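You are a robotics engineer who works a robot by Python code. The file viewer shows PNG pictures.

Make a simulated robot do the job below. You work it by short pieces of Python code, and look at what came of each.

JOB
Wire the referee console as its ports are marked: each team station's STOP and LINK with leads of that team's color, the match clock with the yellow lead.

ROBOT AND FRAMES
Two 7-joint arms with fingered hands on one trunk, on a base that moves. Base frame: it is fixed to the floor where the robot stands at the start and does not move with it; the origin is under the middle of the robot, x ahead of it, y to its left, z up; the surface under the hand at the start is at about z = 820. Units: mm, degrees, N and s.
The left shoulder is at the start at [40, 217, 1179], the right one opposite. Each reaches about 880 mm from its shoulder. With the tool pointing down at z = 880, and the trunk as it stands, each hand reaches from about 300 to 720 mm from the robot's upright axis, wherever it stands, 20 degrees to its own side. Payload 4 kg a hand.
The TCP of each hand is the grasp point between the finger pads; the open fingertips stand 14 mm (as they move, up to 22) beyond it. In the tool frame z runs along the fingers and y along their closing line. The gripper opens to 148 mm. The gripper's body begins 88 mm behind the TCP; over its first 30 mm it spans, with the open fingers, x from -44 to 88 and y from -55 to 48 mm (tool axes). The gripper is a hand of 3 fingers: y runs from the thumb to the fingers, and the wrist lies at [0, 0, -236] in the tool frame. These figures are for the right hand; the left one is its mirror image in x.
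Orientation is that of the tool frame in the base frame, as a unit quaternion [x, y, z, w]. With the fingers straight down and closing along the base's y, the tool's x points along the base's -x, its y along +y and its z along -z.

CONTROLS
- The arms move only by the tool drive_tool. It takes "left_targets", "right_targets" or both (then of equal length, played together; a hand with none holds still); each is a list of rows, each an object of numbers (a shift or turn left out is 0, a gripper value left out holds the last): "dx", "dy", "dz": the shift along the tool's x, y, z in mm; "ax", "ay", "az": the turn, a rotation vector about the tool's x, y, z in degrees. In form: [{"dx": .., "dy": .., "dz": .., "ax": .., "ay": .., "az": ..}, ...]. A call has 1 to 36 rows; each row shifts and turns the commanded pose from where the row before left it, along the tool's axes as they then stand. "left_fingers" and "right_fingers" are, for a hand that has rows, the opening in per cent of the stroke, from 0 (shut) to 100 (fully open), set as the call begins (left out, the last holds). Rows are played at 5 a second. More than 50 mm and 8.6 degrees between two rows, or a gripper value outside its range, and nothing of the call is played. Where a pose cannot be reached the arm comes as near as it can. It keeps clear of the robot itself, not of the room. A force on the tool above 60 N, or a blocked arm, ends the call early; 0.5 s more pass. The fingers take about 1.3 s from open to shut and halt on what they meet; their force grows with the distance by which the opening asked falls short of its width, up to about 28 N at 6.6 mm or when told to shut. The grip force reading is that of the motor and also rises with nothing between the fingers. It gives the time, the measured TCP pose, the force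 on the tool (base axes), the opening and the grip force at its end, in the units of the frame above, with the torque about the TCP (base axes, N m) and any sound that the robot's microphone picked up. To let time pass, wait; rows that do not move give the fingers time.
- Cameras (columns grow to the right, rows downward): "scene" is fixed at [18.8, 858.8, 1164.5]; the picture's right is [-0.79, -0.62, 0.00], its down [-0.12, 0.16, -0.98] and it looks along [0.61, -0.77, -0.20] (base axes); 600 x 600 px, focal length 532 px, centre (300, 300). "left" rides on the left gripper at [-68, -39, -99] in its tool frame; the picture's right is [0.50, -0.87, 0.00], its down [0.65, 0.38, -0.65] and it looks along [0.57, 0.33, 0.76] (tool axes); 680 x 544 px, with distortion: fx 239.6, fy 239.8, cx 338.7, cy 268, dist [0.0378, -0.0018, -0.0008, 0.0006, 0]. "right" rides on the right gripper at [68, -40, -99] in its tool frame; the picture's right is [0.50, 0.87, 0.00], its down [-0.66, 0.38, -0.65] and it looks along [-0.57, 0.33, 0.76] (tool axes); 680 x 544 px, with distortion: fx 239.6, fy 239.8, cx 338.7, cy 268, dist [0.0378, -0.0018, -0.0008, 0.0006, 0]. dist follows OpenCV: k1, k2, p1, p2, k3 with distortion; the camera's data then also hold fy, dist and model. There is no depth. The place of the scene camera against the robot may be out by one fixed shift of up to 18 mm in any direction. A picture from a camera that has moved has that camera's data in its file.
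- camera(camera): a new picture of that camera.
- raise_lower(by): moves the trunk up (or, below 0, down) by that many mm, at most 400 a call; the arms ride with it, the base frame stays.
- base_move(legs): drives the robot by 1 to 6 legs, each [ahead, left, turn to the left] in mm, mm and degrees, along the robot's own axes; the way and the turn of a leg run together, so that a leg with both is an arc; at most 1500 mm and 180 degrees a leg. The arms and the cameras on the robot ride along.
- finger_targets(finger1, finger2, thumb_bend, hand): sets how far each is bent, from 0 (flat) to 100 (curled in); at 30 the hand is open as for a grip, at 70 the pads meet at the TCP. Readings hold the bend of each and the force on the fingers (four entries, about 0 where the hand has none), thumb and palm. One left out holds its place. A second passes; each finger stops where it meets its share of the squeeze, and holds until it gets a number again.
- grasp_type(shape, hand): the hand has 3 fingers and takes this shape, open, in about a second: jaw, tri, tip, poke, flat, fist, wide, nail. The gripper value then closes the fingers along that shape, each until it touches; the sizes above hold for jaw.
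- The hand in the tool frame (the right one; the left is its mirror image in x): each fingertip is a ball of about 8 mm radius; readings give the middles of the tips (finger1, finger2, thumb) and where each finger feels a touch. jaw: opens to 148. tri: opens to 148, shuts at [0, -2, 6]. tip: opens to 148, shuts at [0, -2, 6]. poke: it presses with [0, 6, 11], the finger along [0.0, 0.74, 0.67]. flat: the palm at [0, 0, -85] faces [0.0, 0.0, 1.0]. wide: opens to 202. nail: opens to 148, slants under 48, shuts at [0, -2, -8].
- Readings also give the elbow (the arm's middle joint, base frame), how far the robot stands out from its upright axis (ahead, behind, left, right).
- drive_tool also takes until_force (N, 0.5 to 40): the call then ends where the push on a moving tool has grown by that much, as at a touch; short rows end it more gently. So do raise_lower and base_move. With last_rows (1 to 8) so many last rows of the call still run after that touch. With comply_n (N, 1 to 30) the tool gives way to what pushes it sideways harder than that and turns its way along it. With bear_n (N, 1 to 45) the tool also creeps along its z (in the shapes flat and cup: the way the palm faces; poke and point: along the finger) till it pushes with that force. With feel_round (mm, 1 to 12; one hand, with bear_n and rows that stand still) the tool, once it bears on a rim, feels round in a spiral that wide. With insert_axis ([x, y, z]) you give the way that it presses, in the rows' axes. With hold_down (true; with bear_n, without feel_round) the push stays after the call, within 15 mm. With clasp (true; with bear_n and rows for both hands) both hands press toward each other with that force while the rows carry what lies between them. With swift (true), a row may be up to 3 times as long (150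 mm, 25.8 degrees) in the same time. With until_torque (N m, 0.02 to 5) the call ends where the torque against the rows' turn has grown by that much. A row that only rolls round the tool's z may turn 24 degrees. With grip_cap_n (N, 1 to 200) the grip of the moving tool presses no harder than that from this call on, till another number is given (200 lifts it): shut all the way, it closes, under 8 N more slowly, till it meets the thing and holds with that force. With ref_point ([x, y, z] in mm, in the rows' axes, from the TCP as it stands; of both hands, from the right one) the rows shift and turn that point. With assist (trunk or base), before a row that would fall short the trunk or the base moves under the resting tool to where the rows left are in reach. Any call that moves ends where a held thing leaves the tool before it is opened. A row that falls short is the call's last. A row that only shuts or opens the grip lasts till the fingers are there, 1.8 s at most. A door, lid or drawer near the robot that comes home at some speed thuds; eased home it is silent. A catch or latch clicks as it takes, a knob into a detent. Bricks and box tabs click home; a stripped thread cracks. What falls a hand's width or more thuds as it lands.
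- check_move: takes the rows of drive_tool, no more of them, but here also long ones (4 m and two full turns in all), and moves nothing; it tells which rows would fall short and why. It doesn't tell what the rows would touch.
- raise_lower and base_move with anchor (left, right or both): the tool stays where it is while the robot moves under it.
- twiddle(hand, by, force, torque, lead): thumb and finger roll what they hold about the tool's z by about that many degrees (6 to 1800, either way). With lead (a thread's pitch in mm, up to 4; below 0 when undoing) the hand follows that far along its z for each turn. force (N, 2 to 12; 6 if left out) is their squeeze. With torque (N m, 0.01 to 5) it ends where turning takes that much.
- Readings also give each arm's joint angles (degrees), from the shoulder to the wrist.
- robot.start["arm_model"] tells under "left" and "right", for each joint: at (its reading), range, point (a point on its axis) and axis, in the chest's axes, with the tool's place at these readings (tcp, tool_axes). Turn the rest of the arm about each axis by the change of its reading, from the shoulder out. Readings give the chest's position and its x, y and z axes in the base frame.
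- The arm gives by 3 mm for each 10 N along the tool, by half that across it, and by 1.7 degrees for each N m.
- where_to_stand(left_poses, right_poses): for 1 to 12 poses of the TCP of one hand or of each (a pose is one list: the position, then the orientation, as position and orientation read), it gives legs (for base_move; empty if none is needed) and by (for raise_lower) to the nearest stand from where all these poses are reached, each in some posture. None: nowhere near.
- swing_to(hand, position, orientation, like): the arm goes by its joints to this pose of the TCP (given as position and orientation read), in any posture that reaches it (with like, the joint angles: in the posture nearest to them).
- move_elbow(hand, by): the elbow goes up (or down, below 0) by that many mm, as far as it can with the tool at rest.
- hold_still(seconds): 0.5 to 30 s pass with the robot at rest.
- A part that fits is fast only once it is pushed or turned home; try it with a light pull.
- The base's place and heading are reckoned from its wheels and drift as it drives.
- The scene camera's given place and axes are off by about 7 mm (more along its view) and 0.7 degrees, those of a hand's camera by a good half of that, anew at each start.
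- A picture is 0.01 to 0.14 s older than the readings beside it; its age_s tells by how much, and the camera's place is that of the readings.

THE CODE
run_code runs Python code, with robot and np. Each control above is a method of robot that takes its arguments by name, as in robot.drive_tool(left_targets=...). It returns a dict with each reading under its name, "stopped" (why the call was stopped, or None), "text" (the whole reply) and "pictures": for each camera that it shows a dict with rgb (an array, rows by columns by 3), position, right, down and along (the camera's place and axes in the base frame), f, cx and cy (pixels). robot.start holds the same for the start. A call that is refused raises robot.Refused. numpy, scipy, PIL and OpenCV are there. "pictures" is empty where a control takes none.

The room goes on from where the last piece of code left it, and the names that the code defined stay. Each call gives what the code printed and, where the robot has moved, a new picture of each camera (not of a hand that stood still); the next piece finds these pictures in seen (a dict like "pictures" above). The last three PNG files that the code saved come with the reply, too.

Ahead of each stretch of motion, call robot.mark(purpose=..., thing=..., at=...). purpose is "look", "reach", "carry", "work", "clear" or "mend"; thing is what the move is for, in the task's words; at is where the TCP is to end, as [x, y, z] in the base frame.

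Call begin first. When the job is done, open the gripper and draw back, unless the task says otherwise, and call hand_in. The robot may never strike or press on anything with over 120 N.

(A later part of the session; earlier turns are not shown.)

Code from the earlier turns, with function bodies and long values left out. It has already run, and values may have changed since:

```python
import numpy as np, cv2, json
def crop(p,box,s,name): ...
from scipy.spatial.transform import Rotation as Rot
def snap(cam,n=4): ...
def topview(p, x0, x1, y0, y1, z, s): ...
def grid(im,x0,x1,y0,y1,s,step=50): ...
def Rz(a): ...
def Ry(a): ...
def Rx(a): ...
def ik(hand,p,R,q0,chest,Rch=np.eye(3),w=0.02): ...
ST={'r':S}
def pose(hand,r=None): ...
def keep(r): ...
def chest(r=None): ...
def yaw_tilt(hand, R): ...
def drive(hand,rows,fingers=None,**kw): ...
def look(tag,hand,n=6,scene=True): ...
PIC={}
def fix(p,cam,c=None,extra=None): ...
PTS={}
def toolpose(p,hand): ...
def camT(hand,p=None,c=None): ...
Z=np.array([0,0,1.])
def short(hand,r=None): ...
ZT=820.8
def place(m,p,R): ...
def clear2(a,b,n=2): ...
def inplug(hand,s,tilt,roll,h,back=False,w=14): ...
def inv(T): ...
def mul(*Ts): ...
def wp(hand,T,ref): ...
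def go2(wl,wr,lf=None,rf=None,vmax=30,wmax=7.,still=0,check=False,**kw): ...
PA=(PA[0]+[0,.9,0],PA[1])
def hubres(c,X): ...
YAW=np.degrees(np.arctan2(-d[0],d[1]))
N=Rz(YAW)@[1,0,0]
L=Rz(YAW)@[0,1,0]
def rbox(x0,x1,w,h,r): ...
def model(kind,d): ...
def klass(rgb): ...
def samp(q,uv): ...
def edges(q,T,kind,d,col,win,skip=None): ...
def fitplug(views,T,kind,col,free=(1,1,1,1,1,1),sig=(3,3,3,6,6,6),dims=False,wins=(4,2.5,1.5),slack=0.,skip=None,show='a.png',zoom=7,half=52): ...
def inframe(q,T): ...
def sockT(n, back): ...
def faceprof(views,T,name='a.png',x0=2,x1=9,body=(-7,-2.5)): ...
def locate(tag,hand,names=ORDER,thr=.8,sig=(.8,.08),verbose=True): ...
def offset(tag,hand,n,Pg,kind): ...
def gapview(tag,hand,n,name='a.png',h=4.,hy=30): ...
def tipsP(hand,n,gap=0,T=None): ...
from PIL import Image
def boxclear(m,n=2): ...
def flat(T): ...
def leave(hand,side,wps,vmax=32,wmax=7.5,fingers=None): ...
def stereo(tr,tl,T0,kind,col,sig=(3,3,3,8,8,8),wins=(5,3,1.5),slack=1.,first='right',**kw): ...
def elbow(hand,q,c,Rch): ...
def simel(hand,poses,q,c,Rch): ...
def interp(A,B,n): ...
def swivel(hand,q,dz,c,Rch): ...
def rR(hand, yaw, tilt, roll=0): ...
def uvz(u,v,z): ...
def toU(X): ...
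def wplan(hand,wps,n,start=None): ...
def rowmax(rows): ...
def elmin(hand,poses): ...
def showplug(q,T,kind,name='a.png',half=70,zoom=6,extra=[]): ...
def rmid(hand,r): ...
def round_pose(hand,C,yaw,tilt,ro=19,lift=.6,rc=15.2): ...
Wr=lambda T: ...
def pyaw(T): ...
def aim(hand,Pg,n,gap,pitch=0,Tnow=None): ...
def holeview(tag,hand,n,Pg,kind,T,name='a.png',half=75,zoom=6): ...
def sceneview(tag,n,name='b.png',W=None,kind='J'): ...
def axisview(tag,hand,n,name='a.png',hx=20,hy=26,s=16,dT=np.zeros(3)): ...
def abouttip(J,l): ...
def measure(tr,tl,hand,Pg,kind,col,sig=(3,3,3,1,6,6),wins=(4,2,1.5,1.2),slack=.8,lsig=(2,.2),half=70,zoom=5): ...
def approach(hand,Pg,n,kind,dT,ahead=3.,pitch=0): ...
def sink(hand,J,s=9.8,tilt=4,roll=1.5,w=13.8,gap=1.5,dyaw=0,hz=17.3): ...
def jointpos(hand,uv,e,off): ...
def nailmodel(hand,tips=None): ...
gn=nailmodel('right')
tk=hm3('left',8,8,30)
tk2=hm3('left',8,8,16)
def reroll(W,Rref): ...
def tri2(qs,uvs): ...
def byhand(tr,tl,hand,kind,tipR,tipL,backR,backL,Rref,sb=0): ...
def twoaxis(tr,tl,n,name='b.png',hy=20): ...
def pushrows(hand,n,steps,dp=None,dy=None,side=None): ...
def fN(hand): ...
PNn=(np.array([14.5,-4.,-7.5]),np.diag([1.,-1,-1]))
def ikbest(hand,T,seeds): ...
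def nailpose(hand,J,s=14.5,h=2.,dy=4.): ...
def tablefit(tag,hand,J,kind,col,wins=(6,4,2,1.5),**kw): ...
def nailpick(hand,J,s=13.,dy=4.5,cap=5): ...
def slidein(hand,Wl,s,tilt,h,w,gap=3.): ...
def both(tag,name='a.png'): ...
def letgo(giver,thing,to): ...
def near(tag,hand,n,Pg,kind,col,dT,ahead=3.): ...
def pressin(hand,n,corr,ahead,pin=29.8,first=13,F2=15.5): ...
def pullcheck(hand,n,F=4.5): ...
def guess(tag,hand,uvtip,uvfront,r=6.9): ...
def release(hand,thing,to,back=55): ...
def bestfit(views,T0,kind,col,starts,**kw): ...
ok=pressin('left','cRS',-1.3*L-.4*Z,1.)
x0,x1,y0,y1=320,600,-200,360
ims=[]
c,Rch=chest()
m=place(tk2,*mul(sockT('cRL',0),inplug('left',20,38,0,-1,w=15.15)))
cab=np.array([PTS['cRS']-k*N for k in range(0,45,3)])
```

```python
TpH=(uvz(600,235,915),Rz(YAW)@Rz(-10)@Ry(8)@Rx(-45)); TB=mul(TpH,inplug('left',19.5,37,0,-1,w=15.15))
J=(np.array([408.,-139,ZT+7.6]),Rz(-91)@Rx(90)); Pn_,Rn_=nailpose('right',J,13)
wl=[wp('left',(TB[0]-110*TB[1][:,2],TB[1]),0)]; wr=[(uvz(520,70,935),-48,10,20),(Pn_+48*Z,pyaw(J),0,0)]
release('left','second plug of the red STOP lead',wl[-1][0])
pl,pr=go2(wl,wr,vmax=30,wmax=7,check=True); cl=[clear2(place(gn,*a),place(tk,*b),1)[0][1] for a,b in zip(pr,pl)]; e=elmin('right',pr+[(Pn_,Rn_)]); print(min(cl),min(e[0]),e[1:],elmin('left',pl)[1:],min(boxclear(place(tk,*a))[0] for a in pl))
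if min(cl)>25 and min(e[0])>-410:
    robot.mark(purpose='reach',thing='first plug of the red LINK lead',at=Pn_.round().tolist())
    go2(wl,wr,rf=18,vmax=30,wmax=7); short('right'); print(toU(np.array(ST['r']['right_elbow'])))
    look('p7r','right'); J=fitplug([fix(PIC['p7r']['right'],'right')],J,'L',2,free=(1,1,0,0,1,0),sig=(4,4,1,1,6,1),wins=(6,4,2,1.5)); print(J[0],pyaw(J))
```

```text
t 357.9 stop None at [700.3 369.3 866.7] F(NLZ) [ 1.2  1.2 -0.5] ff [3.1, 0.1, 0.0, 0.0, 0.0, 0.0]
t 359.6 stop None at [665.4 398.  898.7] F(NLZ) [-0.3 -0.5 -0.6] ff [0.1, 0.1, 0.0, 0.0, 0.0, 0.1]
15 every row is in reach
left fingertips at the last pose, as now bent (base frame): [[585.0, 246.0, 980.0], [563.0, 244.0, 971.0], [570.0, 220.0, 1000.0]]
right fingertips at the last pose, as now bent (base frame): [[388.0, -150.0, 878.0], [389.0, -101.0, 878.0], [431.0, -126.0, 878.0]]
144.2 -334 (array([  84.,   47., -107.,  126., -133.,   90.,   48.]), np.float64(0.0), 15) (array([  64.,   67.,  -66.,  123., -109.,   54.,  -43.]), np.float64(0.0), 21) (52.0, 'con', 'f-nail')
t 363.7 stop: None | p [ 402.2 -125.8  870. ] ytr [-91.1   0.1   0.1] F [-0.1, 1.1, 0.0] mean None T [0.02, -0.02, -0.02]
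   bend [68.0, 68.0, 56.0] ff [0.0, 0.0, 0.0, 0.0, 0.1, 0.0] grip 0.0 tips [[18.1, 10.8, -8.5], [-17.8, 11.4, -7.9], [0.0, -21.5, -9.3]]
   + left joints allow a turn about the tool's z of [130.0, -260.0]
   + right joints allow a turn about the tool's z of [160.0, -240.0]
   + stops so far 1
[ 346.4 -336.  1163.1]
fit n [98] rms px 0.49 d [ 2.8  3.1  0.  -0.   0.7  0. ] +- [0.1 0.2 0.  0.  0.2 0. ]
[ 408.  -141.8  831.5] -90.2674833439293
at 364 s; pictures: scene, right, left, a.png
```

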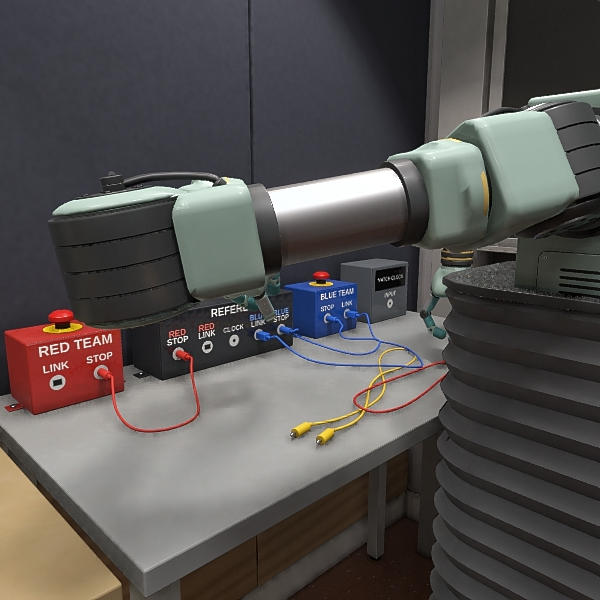

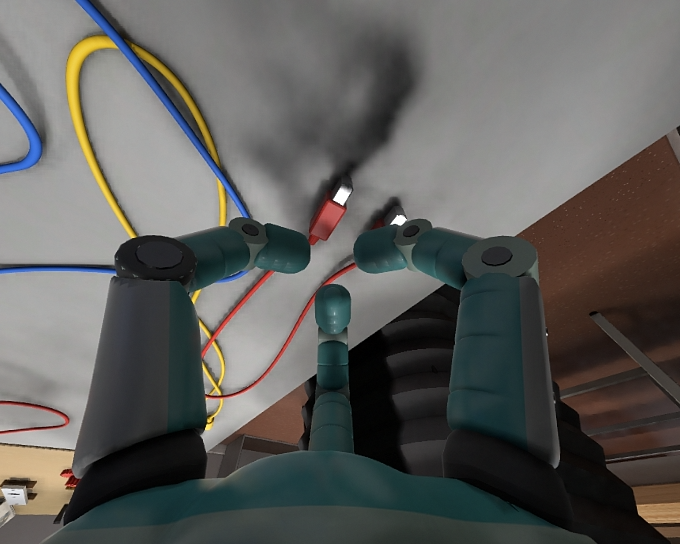

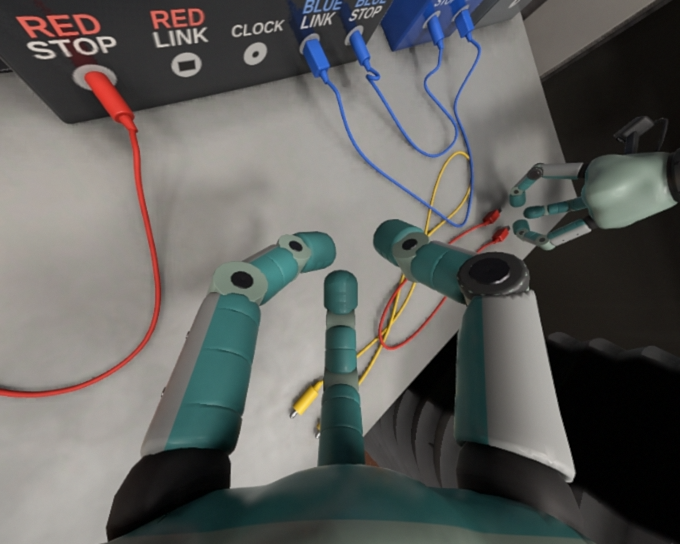

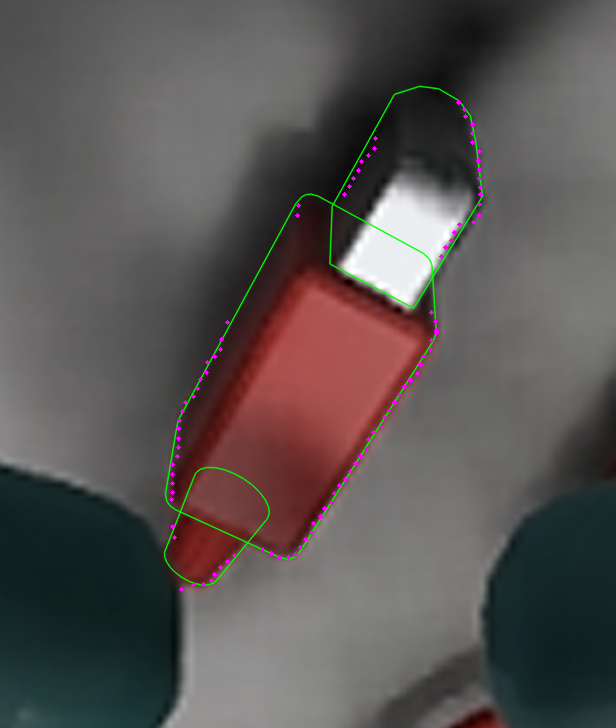

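```python
J=(np.array([406.,-140,ZT+7.6]),Rz(-90.5)@Rx(90))
J=fitplug([fix(PIC['p7r']['right'],'right')],J,'L',2,free=(1,0,1,0,1,0),sig=(4,1,4,1,6,1),wins=(6,4,2,1.5),show='b.png'); print(J[0],pyaw(J))
if abs(J[0][0]-406)<3 and abs(J[0][1]+140)<3:
    nailpick('right',J,s=13.5)
    look('p8r','right',scene=False); vq=[camT('right',PIC['p8r']['right'])]
    PR=bestfit(vq,(np.array([12,-4.,-7]),PNn[1]@Rx(-90)),'L',2,[(x,0,z,a,0) for x in(-1.5,0,1.5) for z in(-1,1) for a in(0,3,-3)],free=(1,1,1,1,1,1),sig=(1.5,1,1,3,3,3),wins=(2.5,1.5)); print(PR[0],Rot.from_matrix((PNn[1]@Rx(-90)).T@PR[1]).as_rotvec(degrees=True))
    showplug(vq[0],PR,'L','a.png',half=55,zoom=7)
```

```text
fit n [100] rms px 0.42 d [ 0.2  0.  -0.9  0.  -0.5 -0. ] +- [0.1 0.  0.1 0.  0.2 0. ]
[ 406.9 -140.2  828.4] -91.0305138356197
t 366.5 stop None at [415.  -71.2 819.6] F(NLZ) [-0.1  0.   0. ] ff [0.2, 1.3, 0.0, 0.1, 0.0, 0.1]
height -1.1999999999999318 [[  4.2  -0.2  16.3]
 [-31.7  -1.   16.9]
 [-13.9   0.5 -16. ]]
t 368.6 stop None at [416.4 -71.7 819.7] F(NLZ) [ 0.5 -0.7  3.2] ff [4.2, 1.8, 0.0, 0.0, 5.8, 0.0]
t 370.3 stop: None | p [ 404.6 -127.4  840.1] ytr [-91.    0.2   0.1] F [0.0, 0.6, -0.2] mean None T [0.01, 0.03, 0.01]
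   bend [71.0, 71.0, 58.0] ff [2.8, 1.0, 0.0, 0.0, 3.6, 0.0] grip 3.3 tips [[14.7, 8.9, -9.1], [-14.9, 8.6, -9.3], [-0.2, -17.7, -7.4]]
   + right_touch [[12.0, 3.1, -7.8], [-14.2, 2.8, -7.6], [-0.2, -11.0, -8.1]]
   + right joints allow a turn about the tool's z of [150.0, -240.0]
   + stops so far 1
[(104, '0.4'), (105, '0.41'), (105, '0.43'), (100, '0.47'), (76, '0.46'), (106, '0.55'), (81, '0.58'), (75, '0.6'), (109, '0.83'), (85, '0.79'), (56, '0.67'), (88, '0.92'), (85, '0.92'), (75, '0.89'), (66, '0.87'), (77, '0.98'), (53, '0.89'), (36, '0.86')]
[11.1 -3.6 -8.7] [-0.1  3.4  0.4]
at 370 s; pictures: scene, right, b.png, a.png
```

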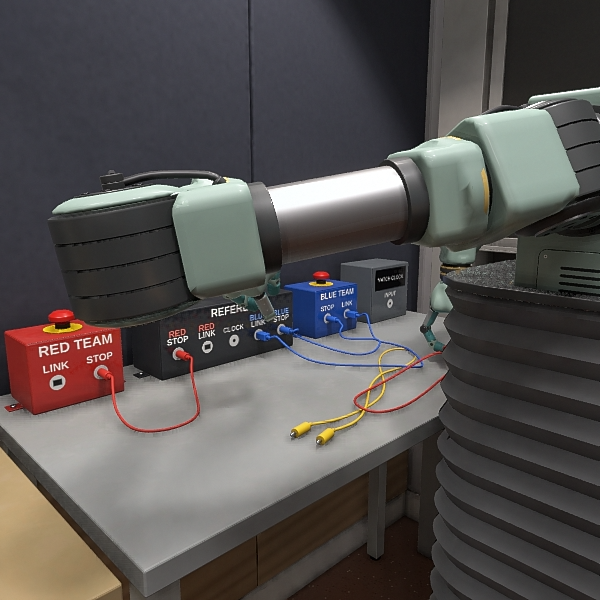

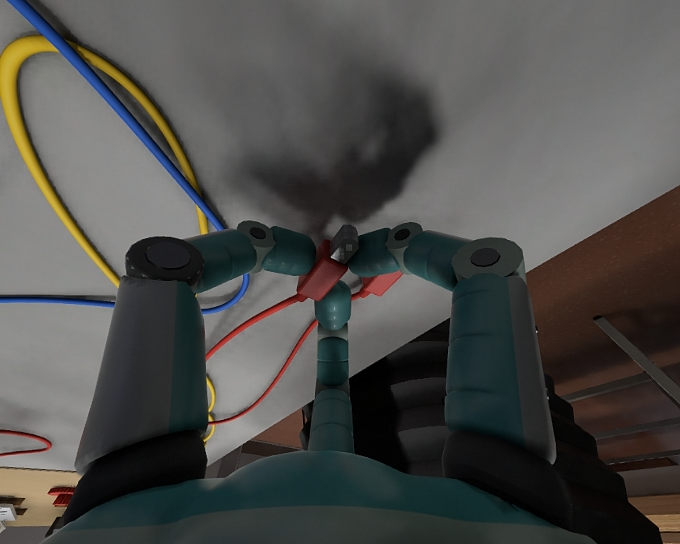

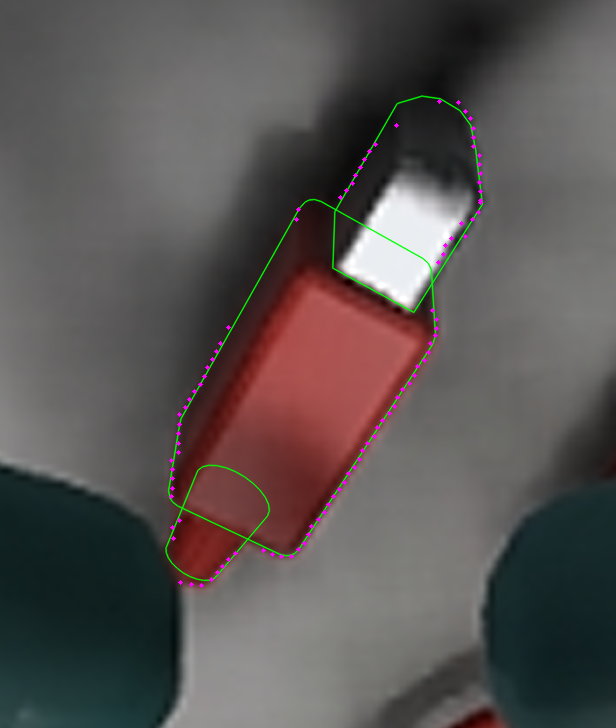

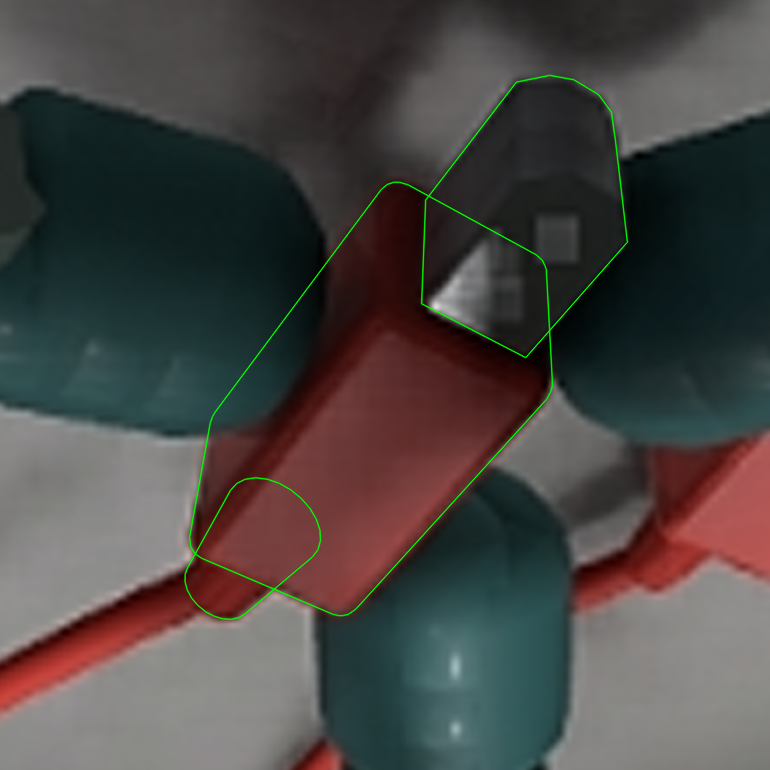

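```python
gn2=nailmodel('right'); g=place(gn2,*inv(PR))
for s,h in ((19.5,-1),(19.5,0),(20,-.5)): print(s,h,clear2(g,place(hm3('left',8,8,17),*inplug('left',s,37,0,h,w=15.15)),4))
TA=mul(TpH,inv(PR))
wr=[(uvz(440,-30,895),-78,0,5),(uvz(520,110,925),-45,-4,28),wp('right',TA,-20)]; wl=[wp('left',(TB[0]-70*TB[1][:,2],TB[1]),0)]
pl,pr=go2(wl,wr,vmax=28,wmax=7,check=True); cl=[clear2(place(gn,*a),place(tk,*b),1)[0][1] for a,b in zip(pr,pl)]; print(min(cl),elmin('right',pr)[1:],elmin('left',pl)[1:],min(boxclear(place(gn,*a))[0] for a in pr))
if min(cl)>20:
    robot.mark(purpose='carry',thing='first plug of the red LINK lead',at=TA[0].round().tolist())
    keep(robot.finger_targets(finger1=70,finger2=70,thumb_bend=58,hand='left'))
    go2(wl,wr,vmax=28,wmax=7,grip_cap_n=8); short('right')
    look('h12r','right'); look('h12l','left',scene=False)
    W=stereo('h12r','h12l',mul(toolpose(PIC['h12r']['right'],'right'),PR),'L',2,wins=(2.5,2,1.5),sig=(2,2,2,4,4,4))
```

```text
19.5 -1 [(('thnail', 'f-0'), -2.0), (('f2nail', 'f+0'), -1.0), (('th_0', 'f-0'), 0.6), (('f2nail', 'f+nail'), 0.8)]
19.5 0 [(('thnail', 'f-0'), -2.4), (('f2nail', 'f+0'), -0.5), (('th_0', 'f-0'), 0.3), (('f2nail', 'f+nail'), 0.3)]
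20 -0.5 [(('thnail', 'f-0'), -2.4), (('f2nail', 'f+0'), -0.6), (('f2nail', 'f+nail'), 0.4), (('th_0', 'f-0'), 0.6)]
15 every row is in reach
left fingertips at the last pose, as now bent (base frame): [[597.0, 220.0, 955.0], [575.0, 217.0, 946.0], [583.0, 194.0, 975.0]]
right fingertips at the last pose, as now bent (base frame): [[626.0, 144.0, 908.0], [597.0, 152.0, 911.0], [618.0, 166.0, 928.0]]
30.2 (array([ 75.,  17., -85.,  81., -95.,  55., -41.]), np.float64(0.0), 15) (array([  63.,   61.,  -68.,  120., -114.,   52.,  -40.]), np.float64(0.0), 22) (66.3, 'con', 'cam')
t 375.1 stop: None | p [615.4 159.3 908.1] ytr [-21.2  -7.6  45.6] F [-0.1, -0.6, -0.1] mean None T [-0.04, -0.01, -0.04]
   bend [71.0, 71.0, 58.0] ff [4.2, 2.6, 0.0, 0.0, 6.1, 0.0] grip 5.8 tips [[13.1, 9.4, -8.8], [-13.6, 8.4, -8.9], [0.5, -16.8, -8.9]]
   + right_touch [[11.8, 3.9, -7.6], [-13.1, 2.4, -6.0], [-1.0, -11.9, -7.8]]
   + left joints allow a turn about the tool's z of [140.0, -260.0]
   + right joints allow a turn about the tool's z of [240.0, -130.0]
   + stops so far 1
fit n [85, 44] rms px 0.53 d [ 0.  -0.3 -0.1  1.8  0.4  0.1] +- [0.2 0.3 0.1 0.7 0.2 0.3] shift [[0.1 1.7 2.2]]
at 375 s; pictures: scene, right, left, a.png
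```

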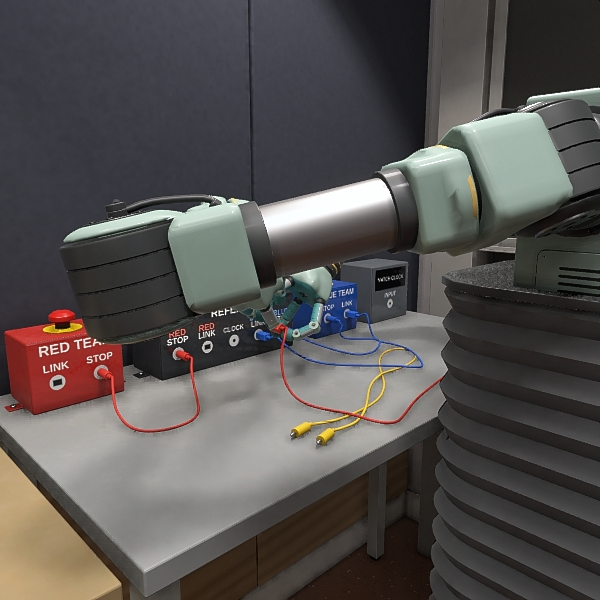

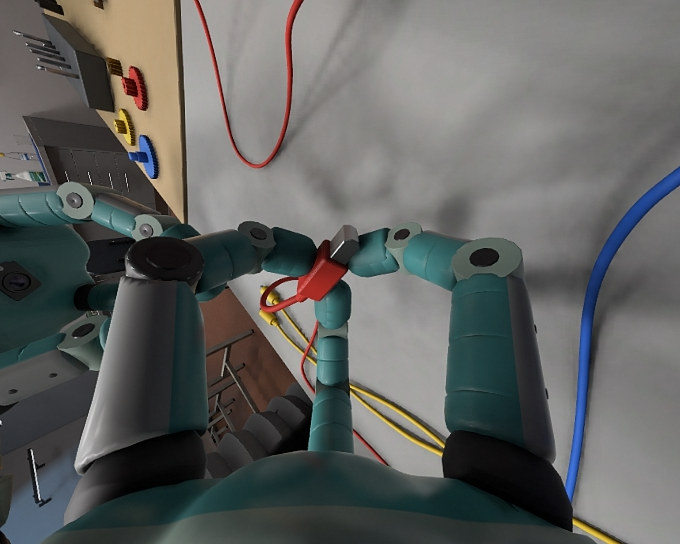

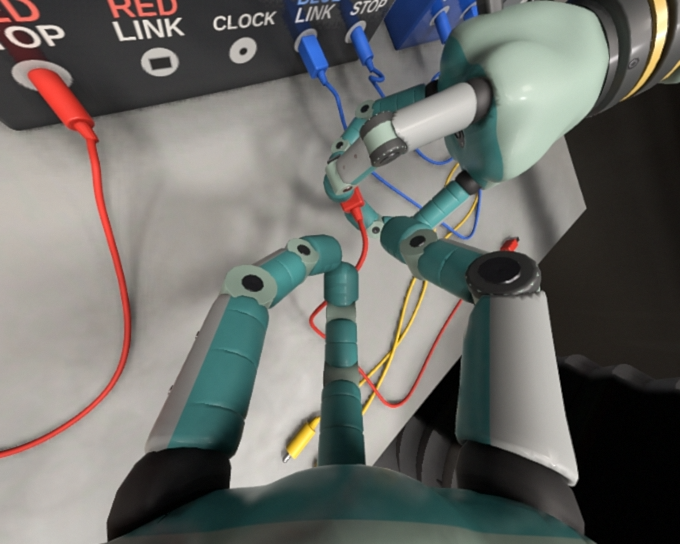

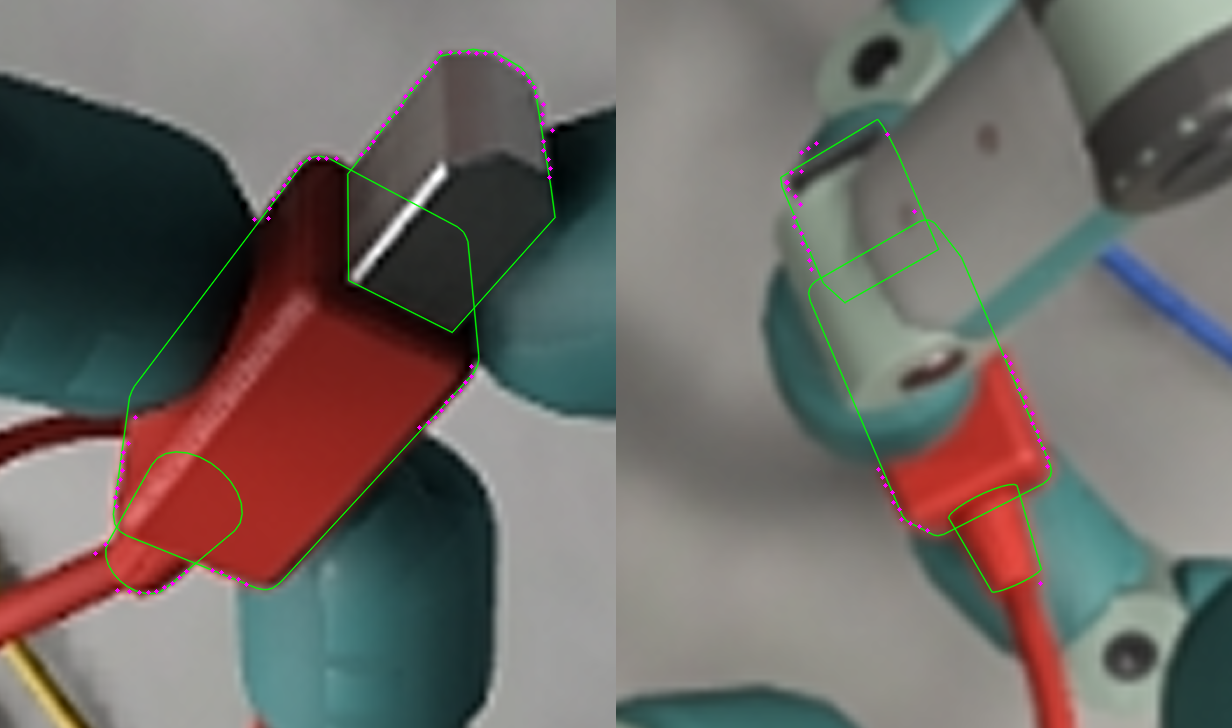

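```python
Wl=(W[0]+np.array([.8,.7,1.7]),W[1]); print(Rot.from_matrix(TpH[1].T@Wl[1]).as_rotvec(degrees=True))
robot.mark(purpose='reach',thing='first plug of the red LINK lead',at=TB[0].round().tolist())
TB=slidein('left',Wl,19.5,37,-1.,15.15); print(ST['r']['right_finger forces'],ST['r'].get('left_touch'))
both('h13')
W2=stereo('h13r','h13l',W,'L',2,wins=(2.5,2,1.5),sig=(2,2,2,4,4,4),show='b.png')
```

```text
[ 2.1  0.7 -0.1]
off [-1.1  2.5 -0.2] None [0.0, 0.0, 0.1, 0.0, 0.0, 0.0]
off [-0.1  0.6 -0.6] None [1.4, 1.9, 0.0, 0.0, 0.0, 0.0] tips [[-13.8  15.2   4. ]
 [-25.1  15.2  -5.7]
 [-20.1 -22.4  -1.5]]
[4.7, 3.1, 0.1, 0.1, 8.0, 0.0] [[-6.0, -0.1, 5.0], [5.4, 0.0, 6.2], None]
fit n [63, 30] rms px 0.64 d [ 0.4 -2.6  1.5  1.4 -0.2 -0.3] +- [0.2 0.5 0.2 1.  0.3 0.3] shift [[0.5 0.9 1.1]]
at 379 s; pictures: scene, left, a.png, b.png
```

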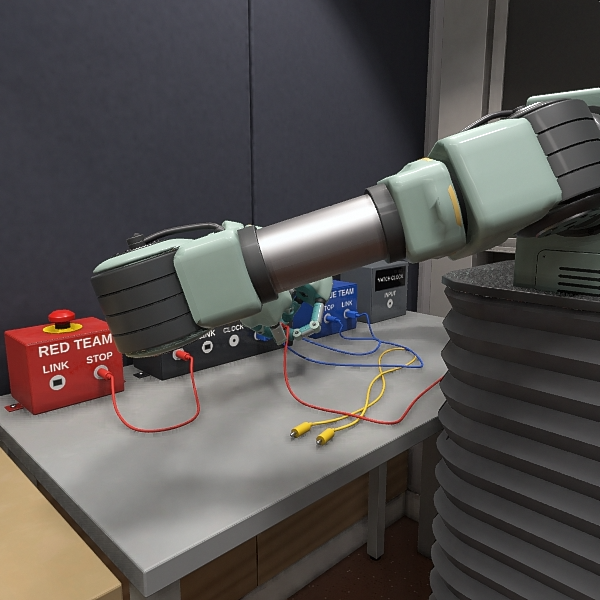

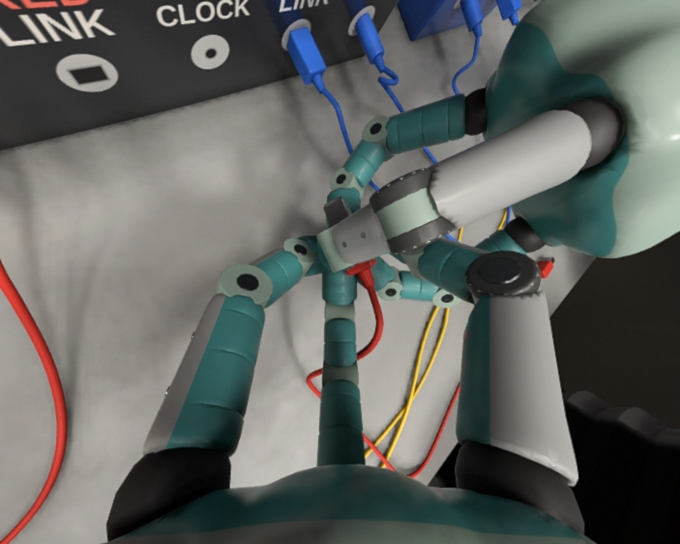

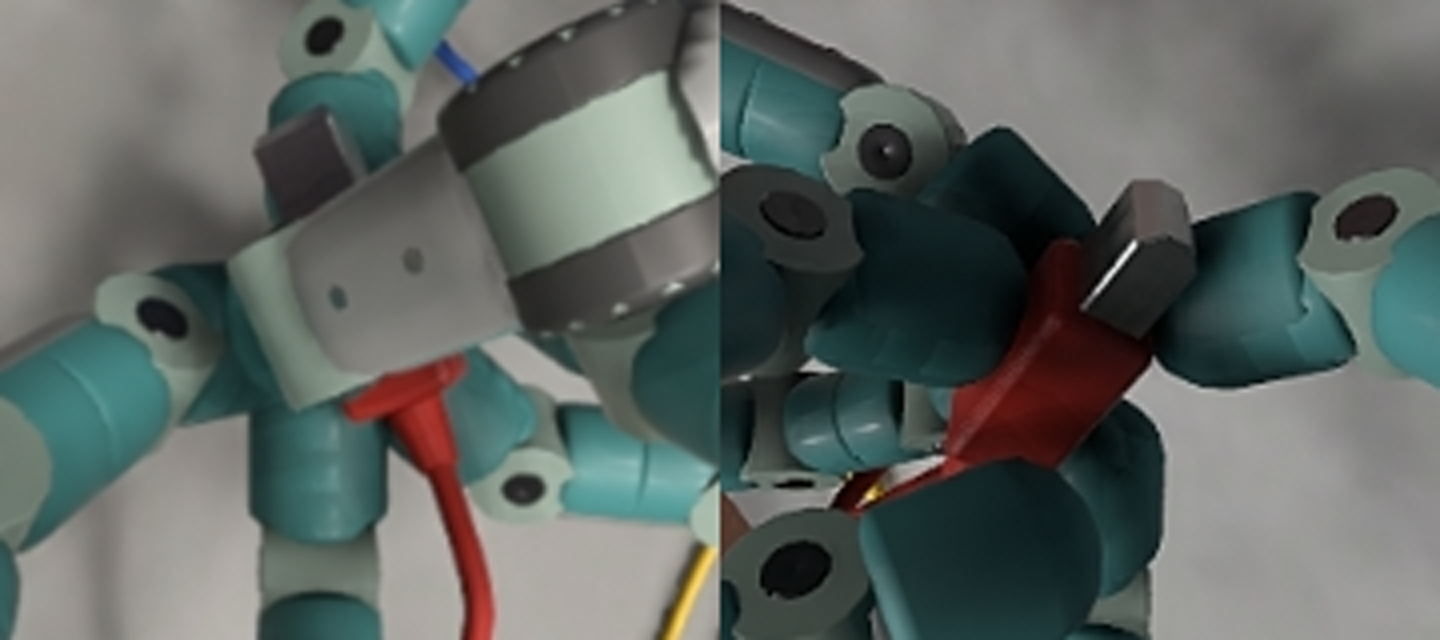

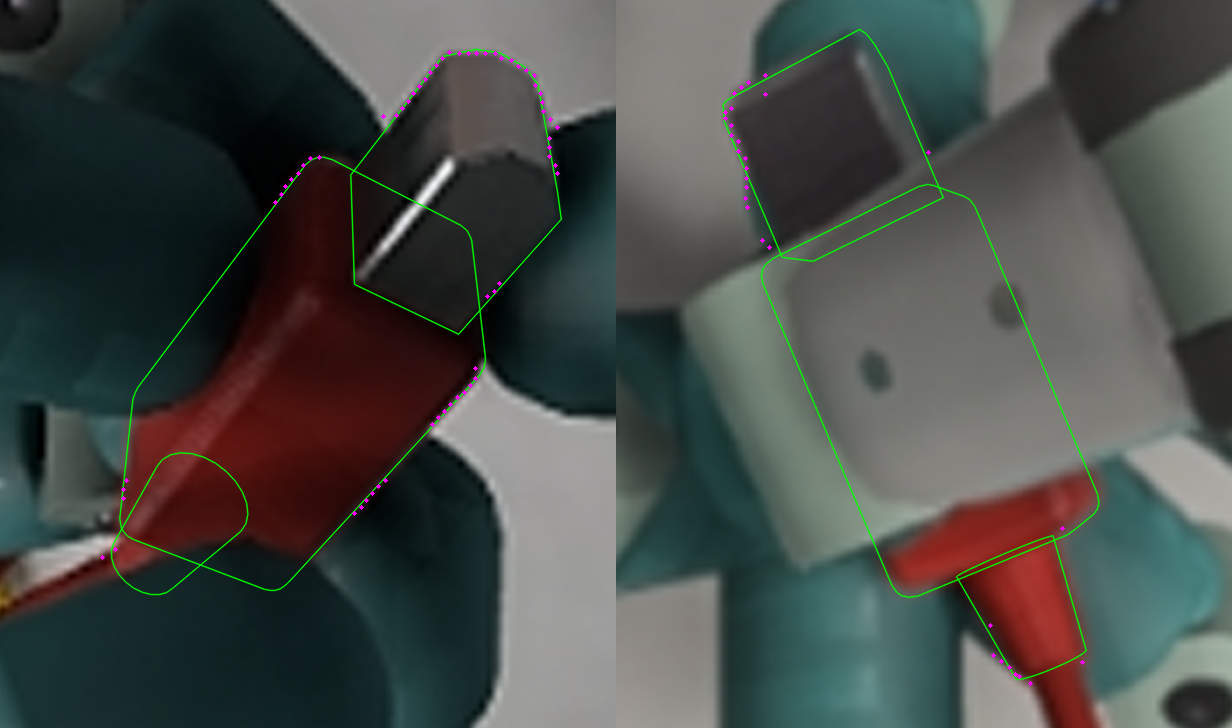

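```python
keep(robot.finger_targets(thumb_bend=75,hand='left')); short('left'); print(ST['r']['right_finger forces'])
ff=ST['r']['left_finger forces']
if ff[4]>17 and min(ff[:2])>5:
    PB=mul(inv(pose('left')),(Wl[0]+1.5*Wl[1][:,1],Wl[1])); print(PB[0])
    T1=mul((PTS['cRL']-33*N+1*Z,Rz(YAW)),inv(PB)); print(np.array(yaw_tilt('left',T1[1])))
    letgo('right','first plug of the red LINK lead',uvz(610,135,940))
    robot.mark(purpose='carry',thing='first plug of the red LINK lead',at=T1[0].round().tolist())
    wl=[wp('left',T1,0)]; wr=[(uvz(610,135,940),-8,22,45)]
    pl,pr=go2(wl,wr,vmax=22,wmax=6,check=True); cl=[clear2(place(gn,*a),place(tk,*b),1)[0][1] for a,b in zip(pr,pl)]; print(min(cl),elmin('left',pl)[1:],boxclear(place(gn,*pr[-1])))
    if min(cl)>15:
        go2(wl,wr,vmax=22,wmax=6); short('left'); print(ST['r']['left_joint angles'],T1[0])
        look('m1l','left'); look('m1r','right',scene=False)
        PB2,W,dT=measure('m1r','m1l','left',PB,'L',2,wins=(4,2,1.5),sig=(3,3,3,4,6,6))
```

```text
t 380.3 stop: None | p [607.5 169.5 916.9] ytr [-10.2  25.3 -42.4] F [-1.4, 1.1, -0.1] mean [-0.68, 1.69, -0.22] T [0.01, 0.03, -0.02]
   bend [69.0, 70.0, 63.0] ff [2.2, 2.2, 0.0, 0.1, 1.2, 0.0] grip 3.0 tips [[-7.4, 5.3, 5.6], [6.8, 5.4, 6.2], [0.1, -23.7, 7.6]]
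   + left_touch [[-5.0, 0.9, 5.9], [5.0, 0.9, 6.2], [-0.5, -16.8, 8.1]]
   + right_touch [[11.9, 2.9, -8.3], [-13.0, 0.7, -5.6], [-1.5, -11.9, -7.1]]
   + stops so far 1
[4.3, 2.9, 0.0, 0.0, 7.1, 0.0]
at 380 s; pictures: scene, left
```

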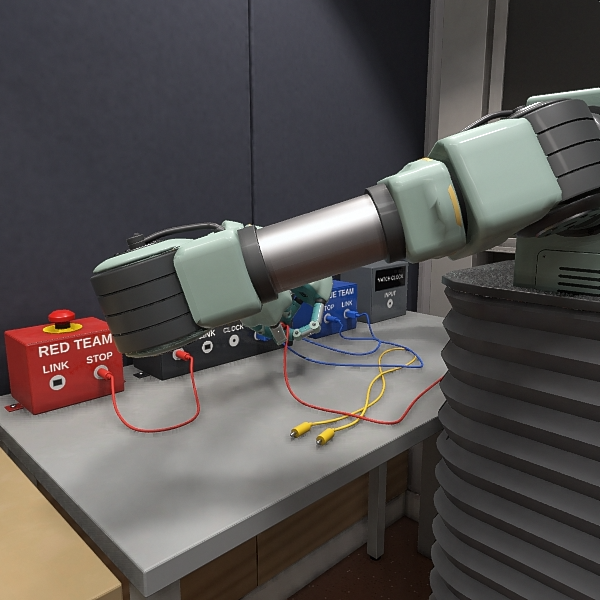

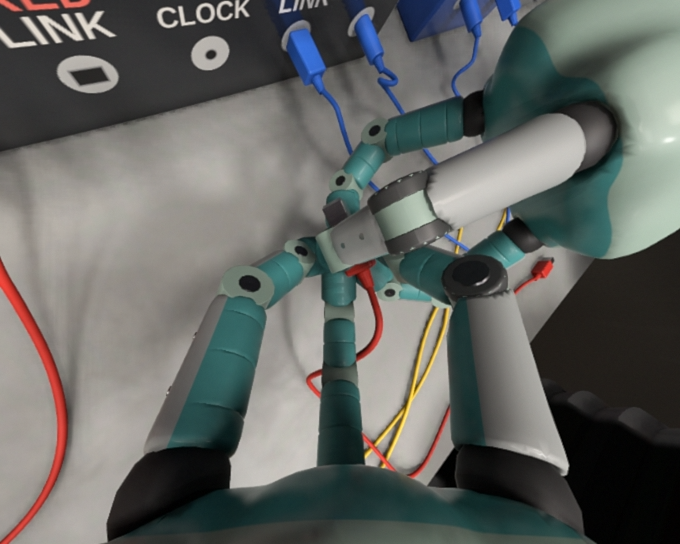

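```python
print(ST['r']['text'][:300]); both('h14','b.png')
keep(robot.finger_targets(thumb_bend=76,hand='left')); short('left'); print(ST['r']['right_finger forces']); both('h15')
```

```text
time: 380.3
left_position: [607.5, 169.5, 916.9]
left_orientation: [0.002, 0.913, -0.37, 0.172]
left_ft_force: [-1.4, 1.1, -0.1]
left_mean force: [-0.68, 1.69, -0.22]
left_torque: [0.01, 0.03, -0.02]
left_width: 15.3
left_grasp_force: 3.0
left_shape: fingers
left_bend: [69.0, 70.0, 63.0]
left_finger
t 381.2 stop: None | p [607.6 169.8 916.9] ytr [-10.2  25.3 -42.4] F [-0.3, 1.2, -1.3] mean [-0.97, 1.34, -0.92] T [-0.01, 0.01, -0.03]
   bend [69.0, 69.0, 64.0] ff [4.1, 4.4, 0.0, 0.0, 5.7, 0.1] grip 7.3 tips [[-7.2, 4.3, 7.3], [6.8, 5.4, 6.2], [0.1, -23.2, 9.2]]
   + left_touch [[-5.9, -0.7, 5.6], [6.3, -1.1, 6.2], [0.6, -16.8, 7.4]]
   + right_touch [[12.6, 3.8, -7.8], [-13.6, 0.5, -5.4], [-0.8, -12.3, -6.4]]
   + stops so far 1
[4.2, 3.6, 0.0, 0.0, 7.6, 0.0]
at 381 s; pictures: scene, b.png, a.png
```

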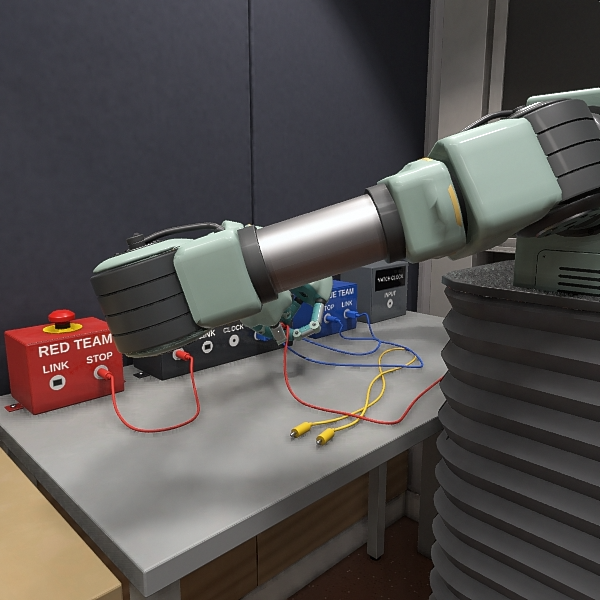

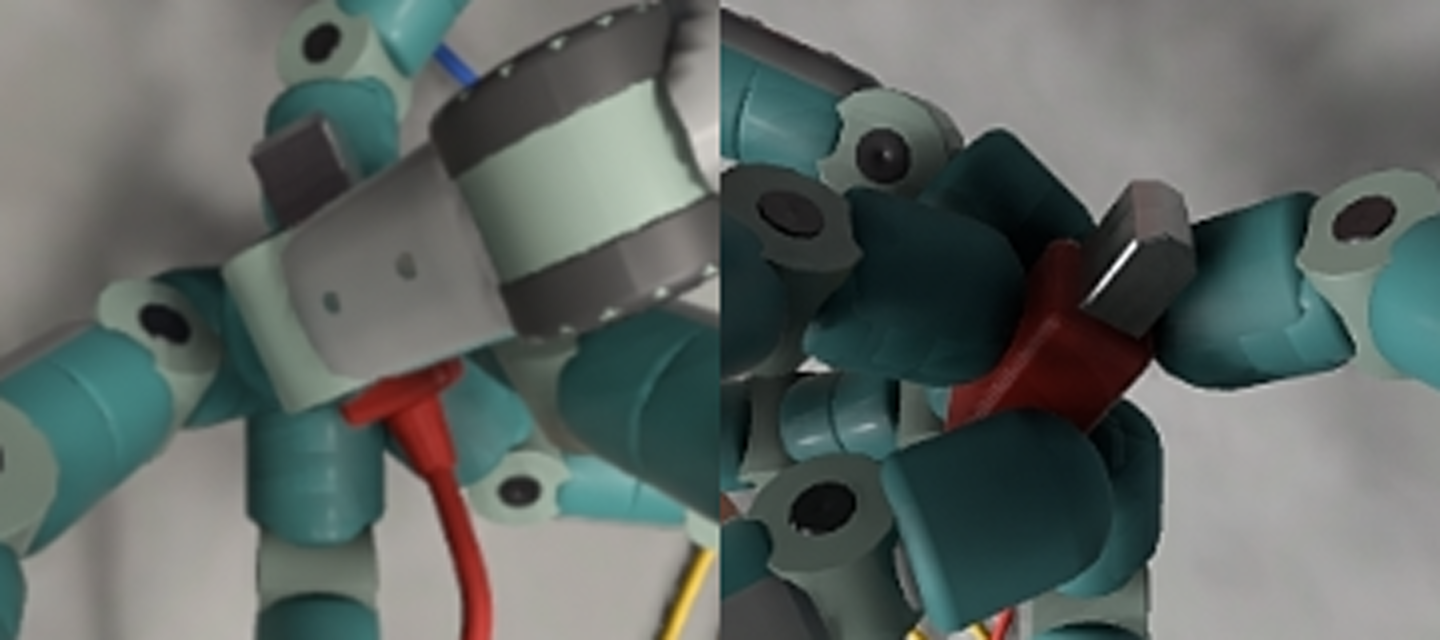

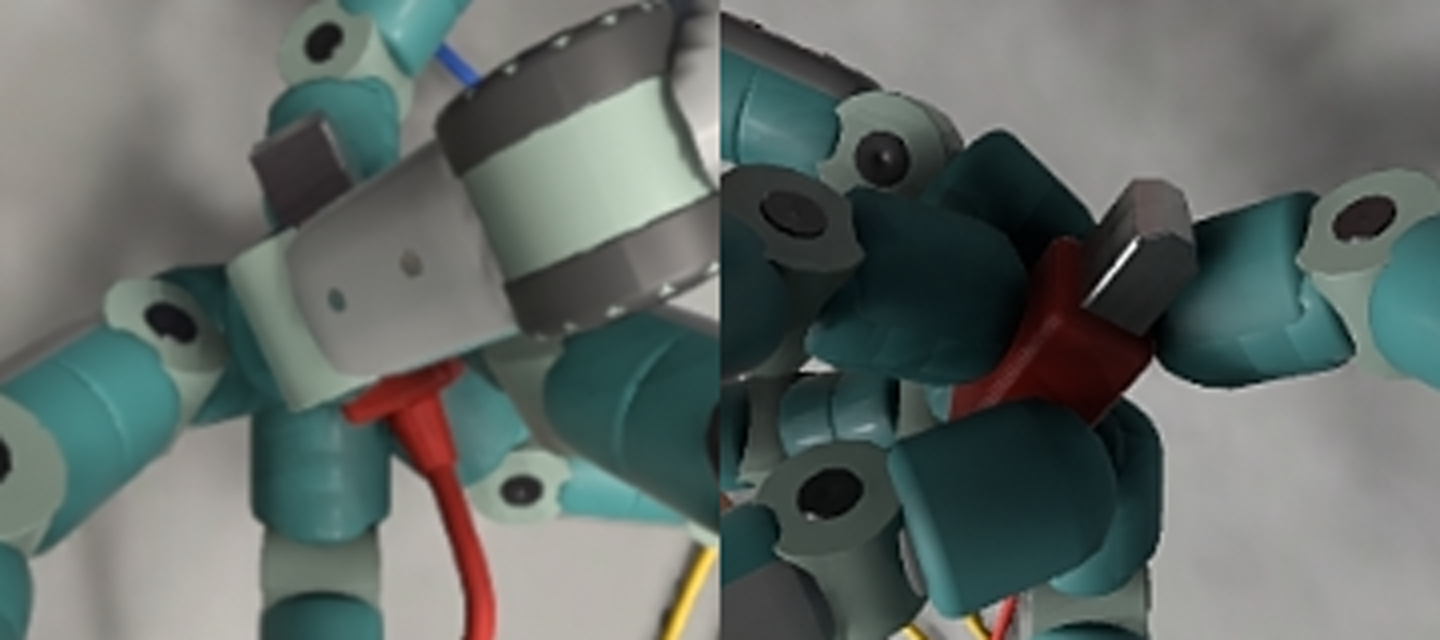

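```python
drive('left',[dict(dx=0.)],grip_cap_n=200); print(ST['r']['left_finger forces'],ST['r']['left_shape'])
if ST['r']['left_finger forces'][4]<17:
    keep(robot.finger_targets(thumb_bend=75,hand='left'))
short('left'); print(ST['r']['right_finger forces']); both('h16')
```

```text
[4.3, 4.4, 0.1, 0.0, 5.7, 0.0] fingers
t 383.2 stop: None | p [608.4 169.1 917.7] ytr [-10.3  25.3 -42.7] F [-1.4, -1.7, 1.7] mean [-1.57, -0.2, 1.17] T [-0.05, -0.01, 0.0]
   bend [69.0, 69.0, 67.0] ff [6.7, 7.6, 0.1, 0.1, 15.5, 0.0] grip 15.2 tips [[-7.7, 7.0, 6.0], [7.1, 6.8, 6.4], [0.1, -20.6, 8.7]]
   + left_touch [[-6.9, 1.9, 5.7], [6.3, 2.8, 6.6], [-0.3, -14.9, 9.4]]
   + right_touch [[11.4, 3.4, -7.7], [-13.6, 0.8, -4.6], [-1.0, -12.1, -6.0]]
   + stops so far 1
[5.8, 3.5, 0.1, 0.1, 8.8, 0.1]
at 383 s; pictures: scene, a.png
```

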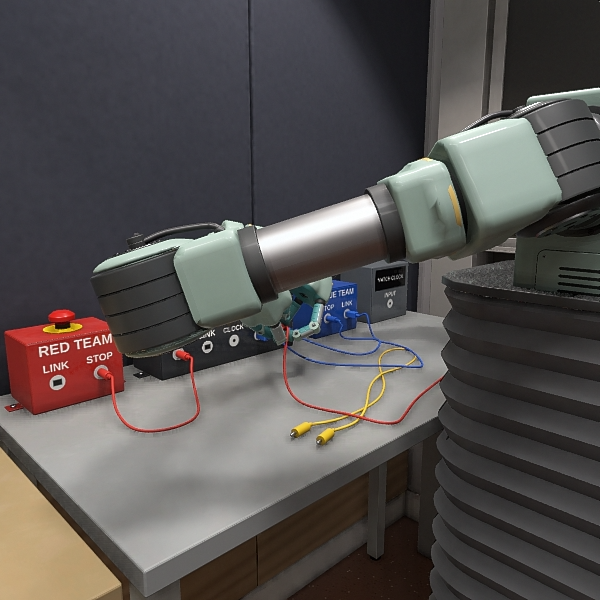

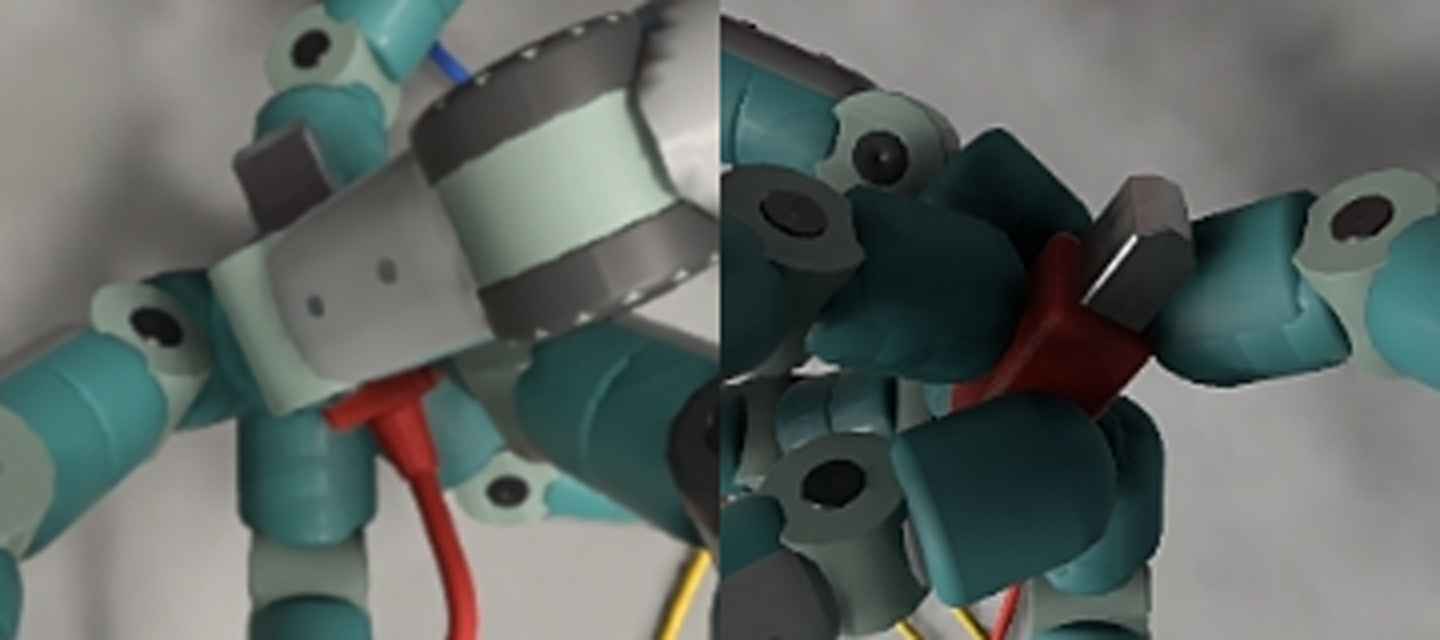

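```python
PB=mul(inv(pose('left')),(Wl[0]+2.5*Wl[1][:,1],Wl[1])); print(PB[0])
T1=mul((PTS['cRL']-33*N+1*Z,Rz(YAW)),inv(PB)); print(np.array(yaw_tilt('left',T1[1])))
letgo('right','first plug of the red LINK lead',uvz(610,135,940)); print(ST['r']['left_finger forces'])
robot.mark(purpose='carry',thing='first plug of the red LINK lead',at=T1[0].round().tolist())
wl=[wp('left',T1,0)]; wr=[(uvz(610,135,940),-8,22,45)]
pl,pr=go2(wl,wr,vmax=22,wmax=6,check=True); cl=[clear2(place(gn,*a),place(tk,*b),1)[0][1] for a,b in zip(pr,pl)]; print(min(cl),elmin('left',pl)[1:],boxclear(place(gn,*pr[-1])))
if min(cl)>15:
    go2(wl,wr,vmax=22,wmax=6); short('left'); print(ST['r']['left_joint angles'],T1[0])
    look('m1l','left'); look('m1r','right',scene=False)
    PB2,W,dT=measure('m1r','m1l','left',PB,'L',2,wins=(4,2,1.5),sig=(3,3,3,4,6,6))
```

```text
[-15.4  -6.2  17. ]
[-7.6 36.8 -0.3]
giver grip 0.1
[7.0, 8.2, 0.0, 0.0, 14.0, 0.0]
9 every row is in reach
left fingertips at the last pose, as now bent (base frame): [[718.0, 214.0, 869.0], [706.0, 215.0, 862.0], [709.0, 188.0, 864.0]]
right fingertips at the last pose, as now bent (base frame): [[638.0, 29.0, 944.0], [595.0, 47.0, 930.0], [620.0, 67.0, 966.0]]
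13.8 (array([  77.,   36.,  -92.,  100., -162.,   82.,  -38.]), np.float64(0.0), 2) [(81.7, 'con', 'f1_2'), (112.4, 'blue', 'f1_2')]
at 386 s; pictures: scene, right
```

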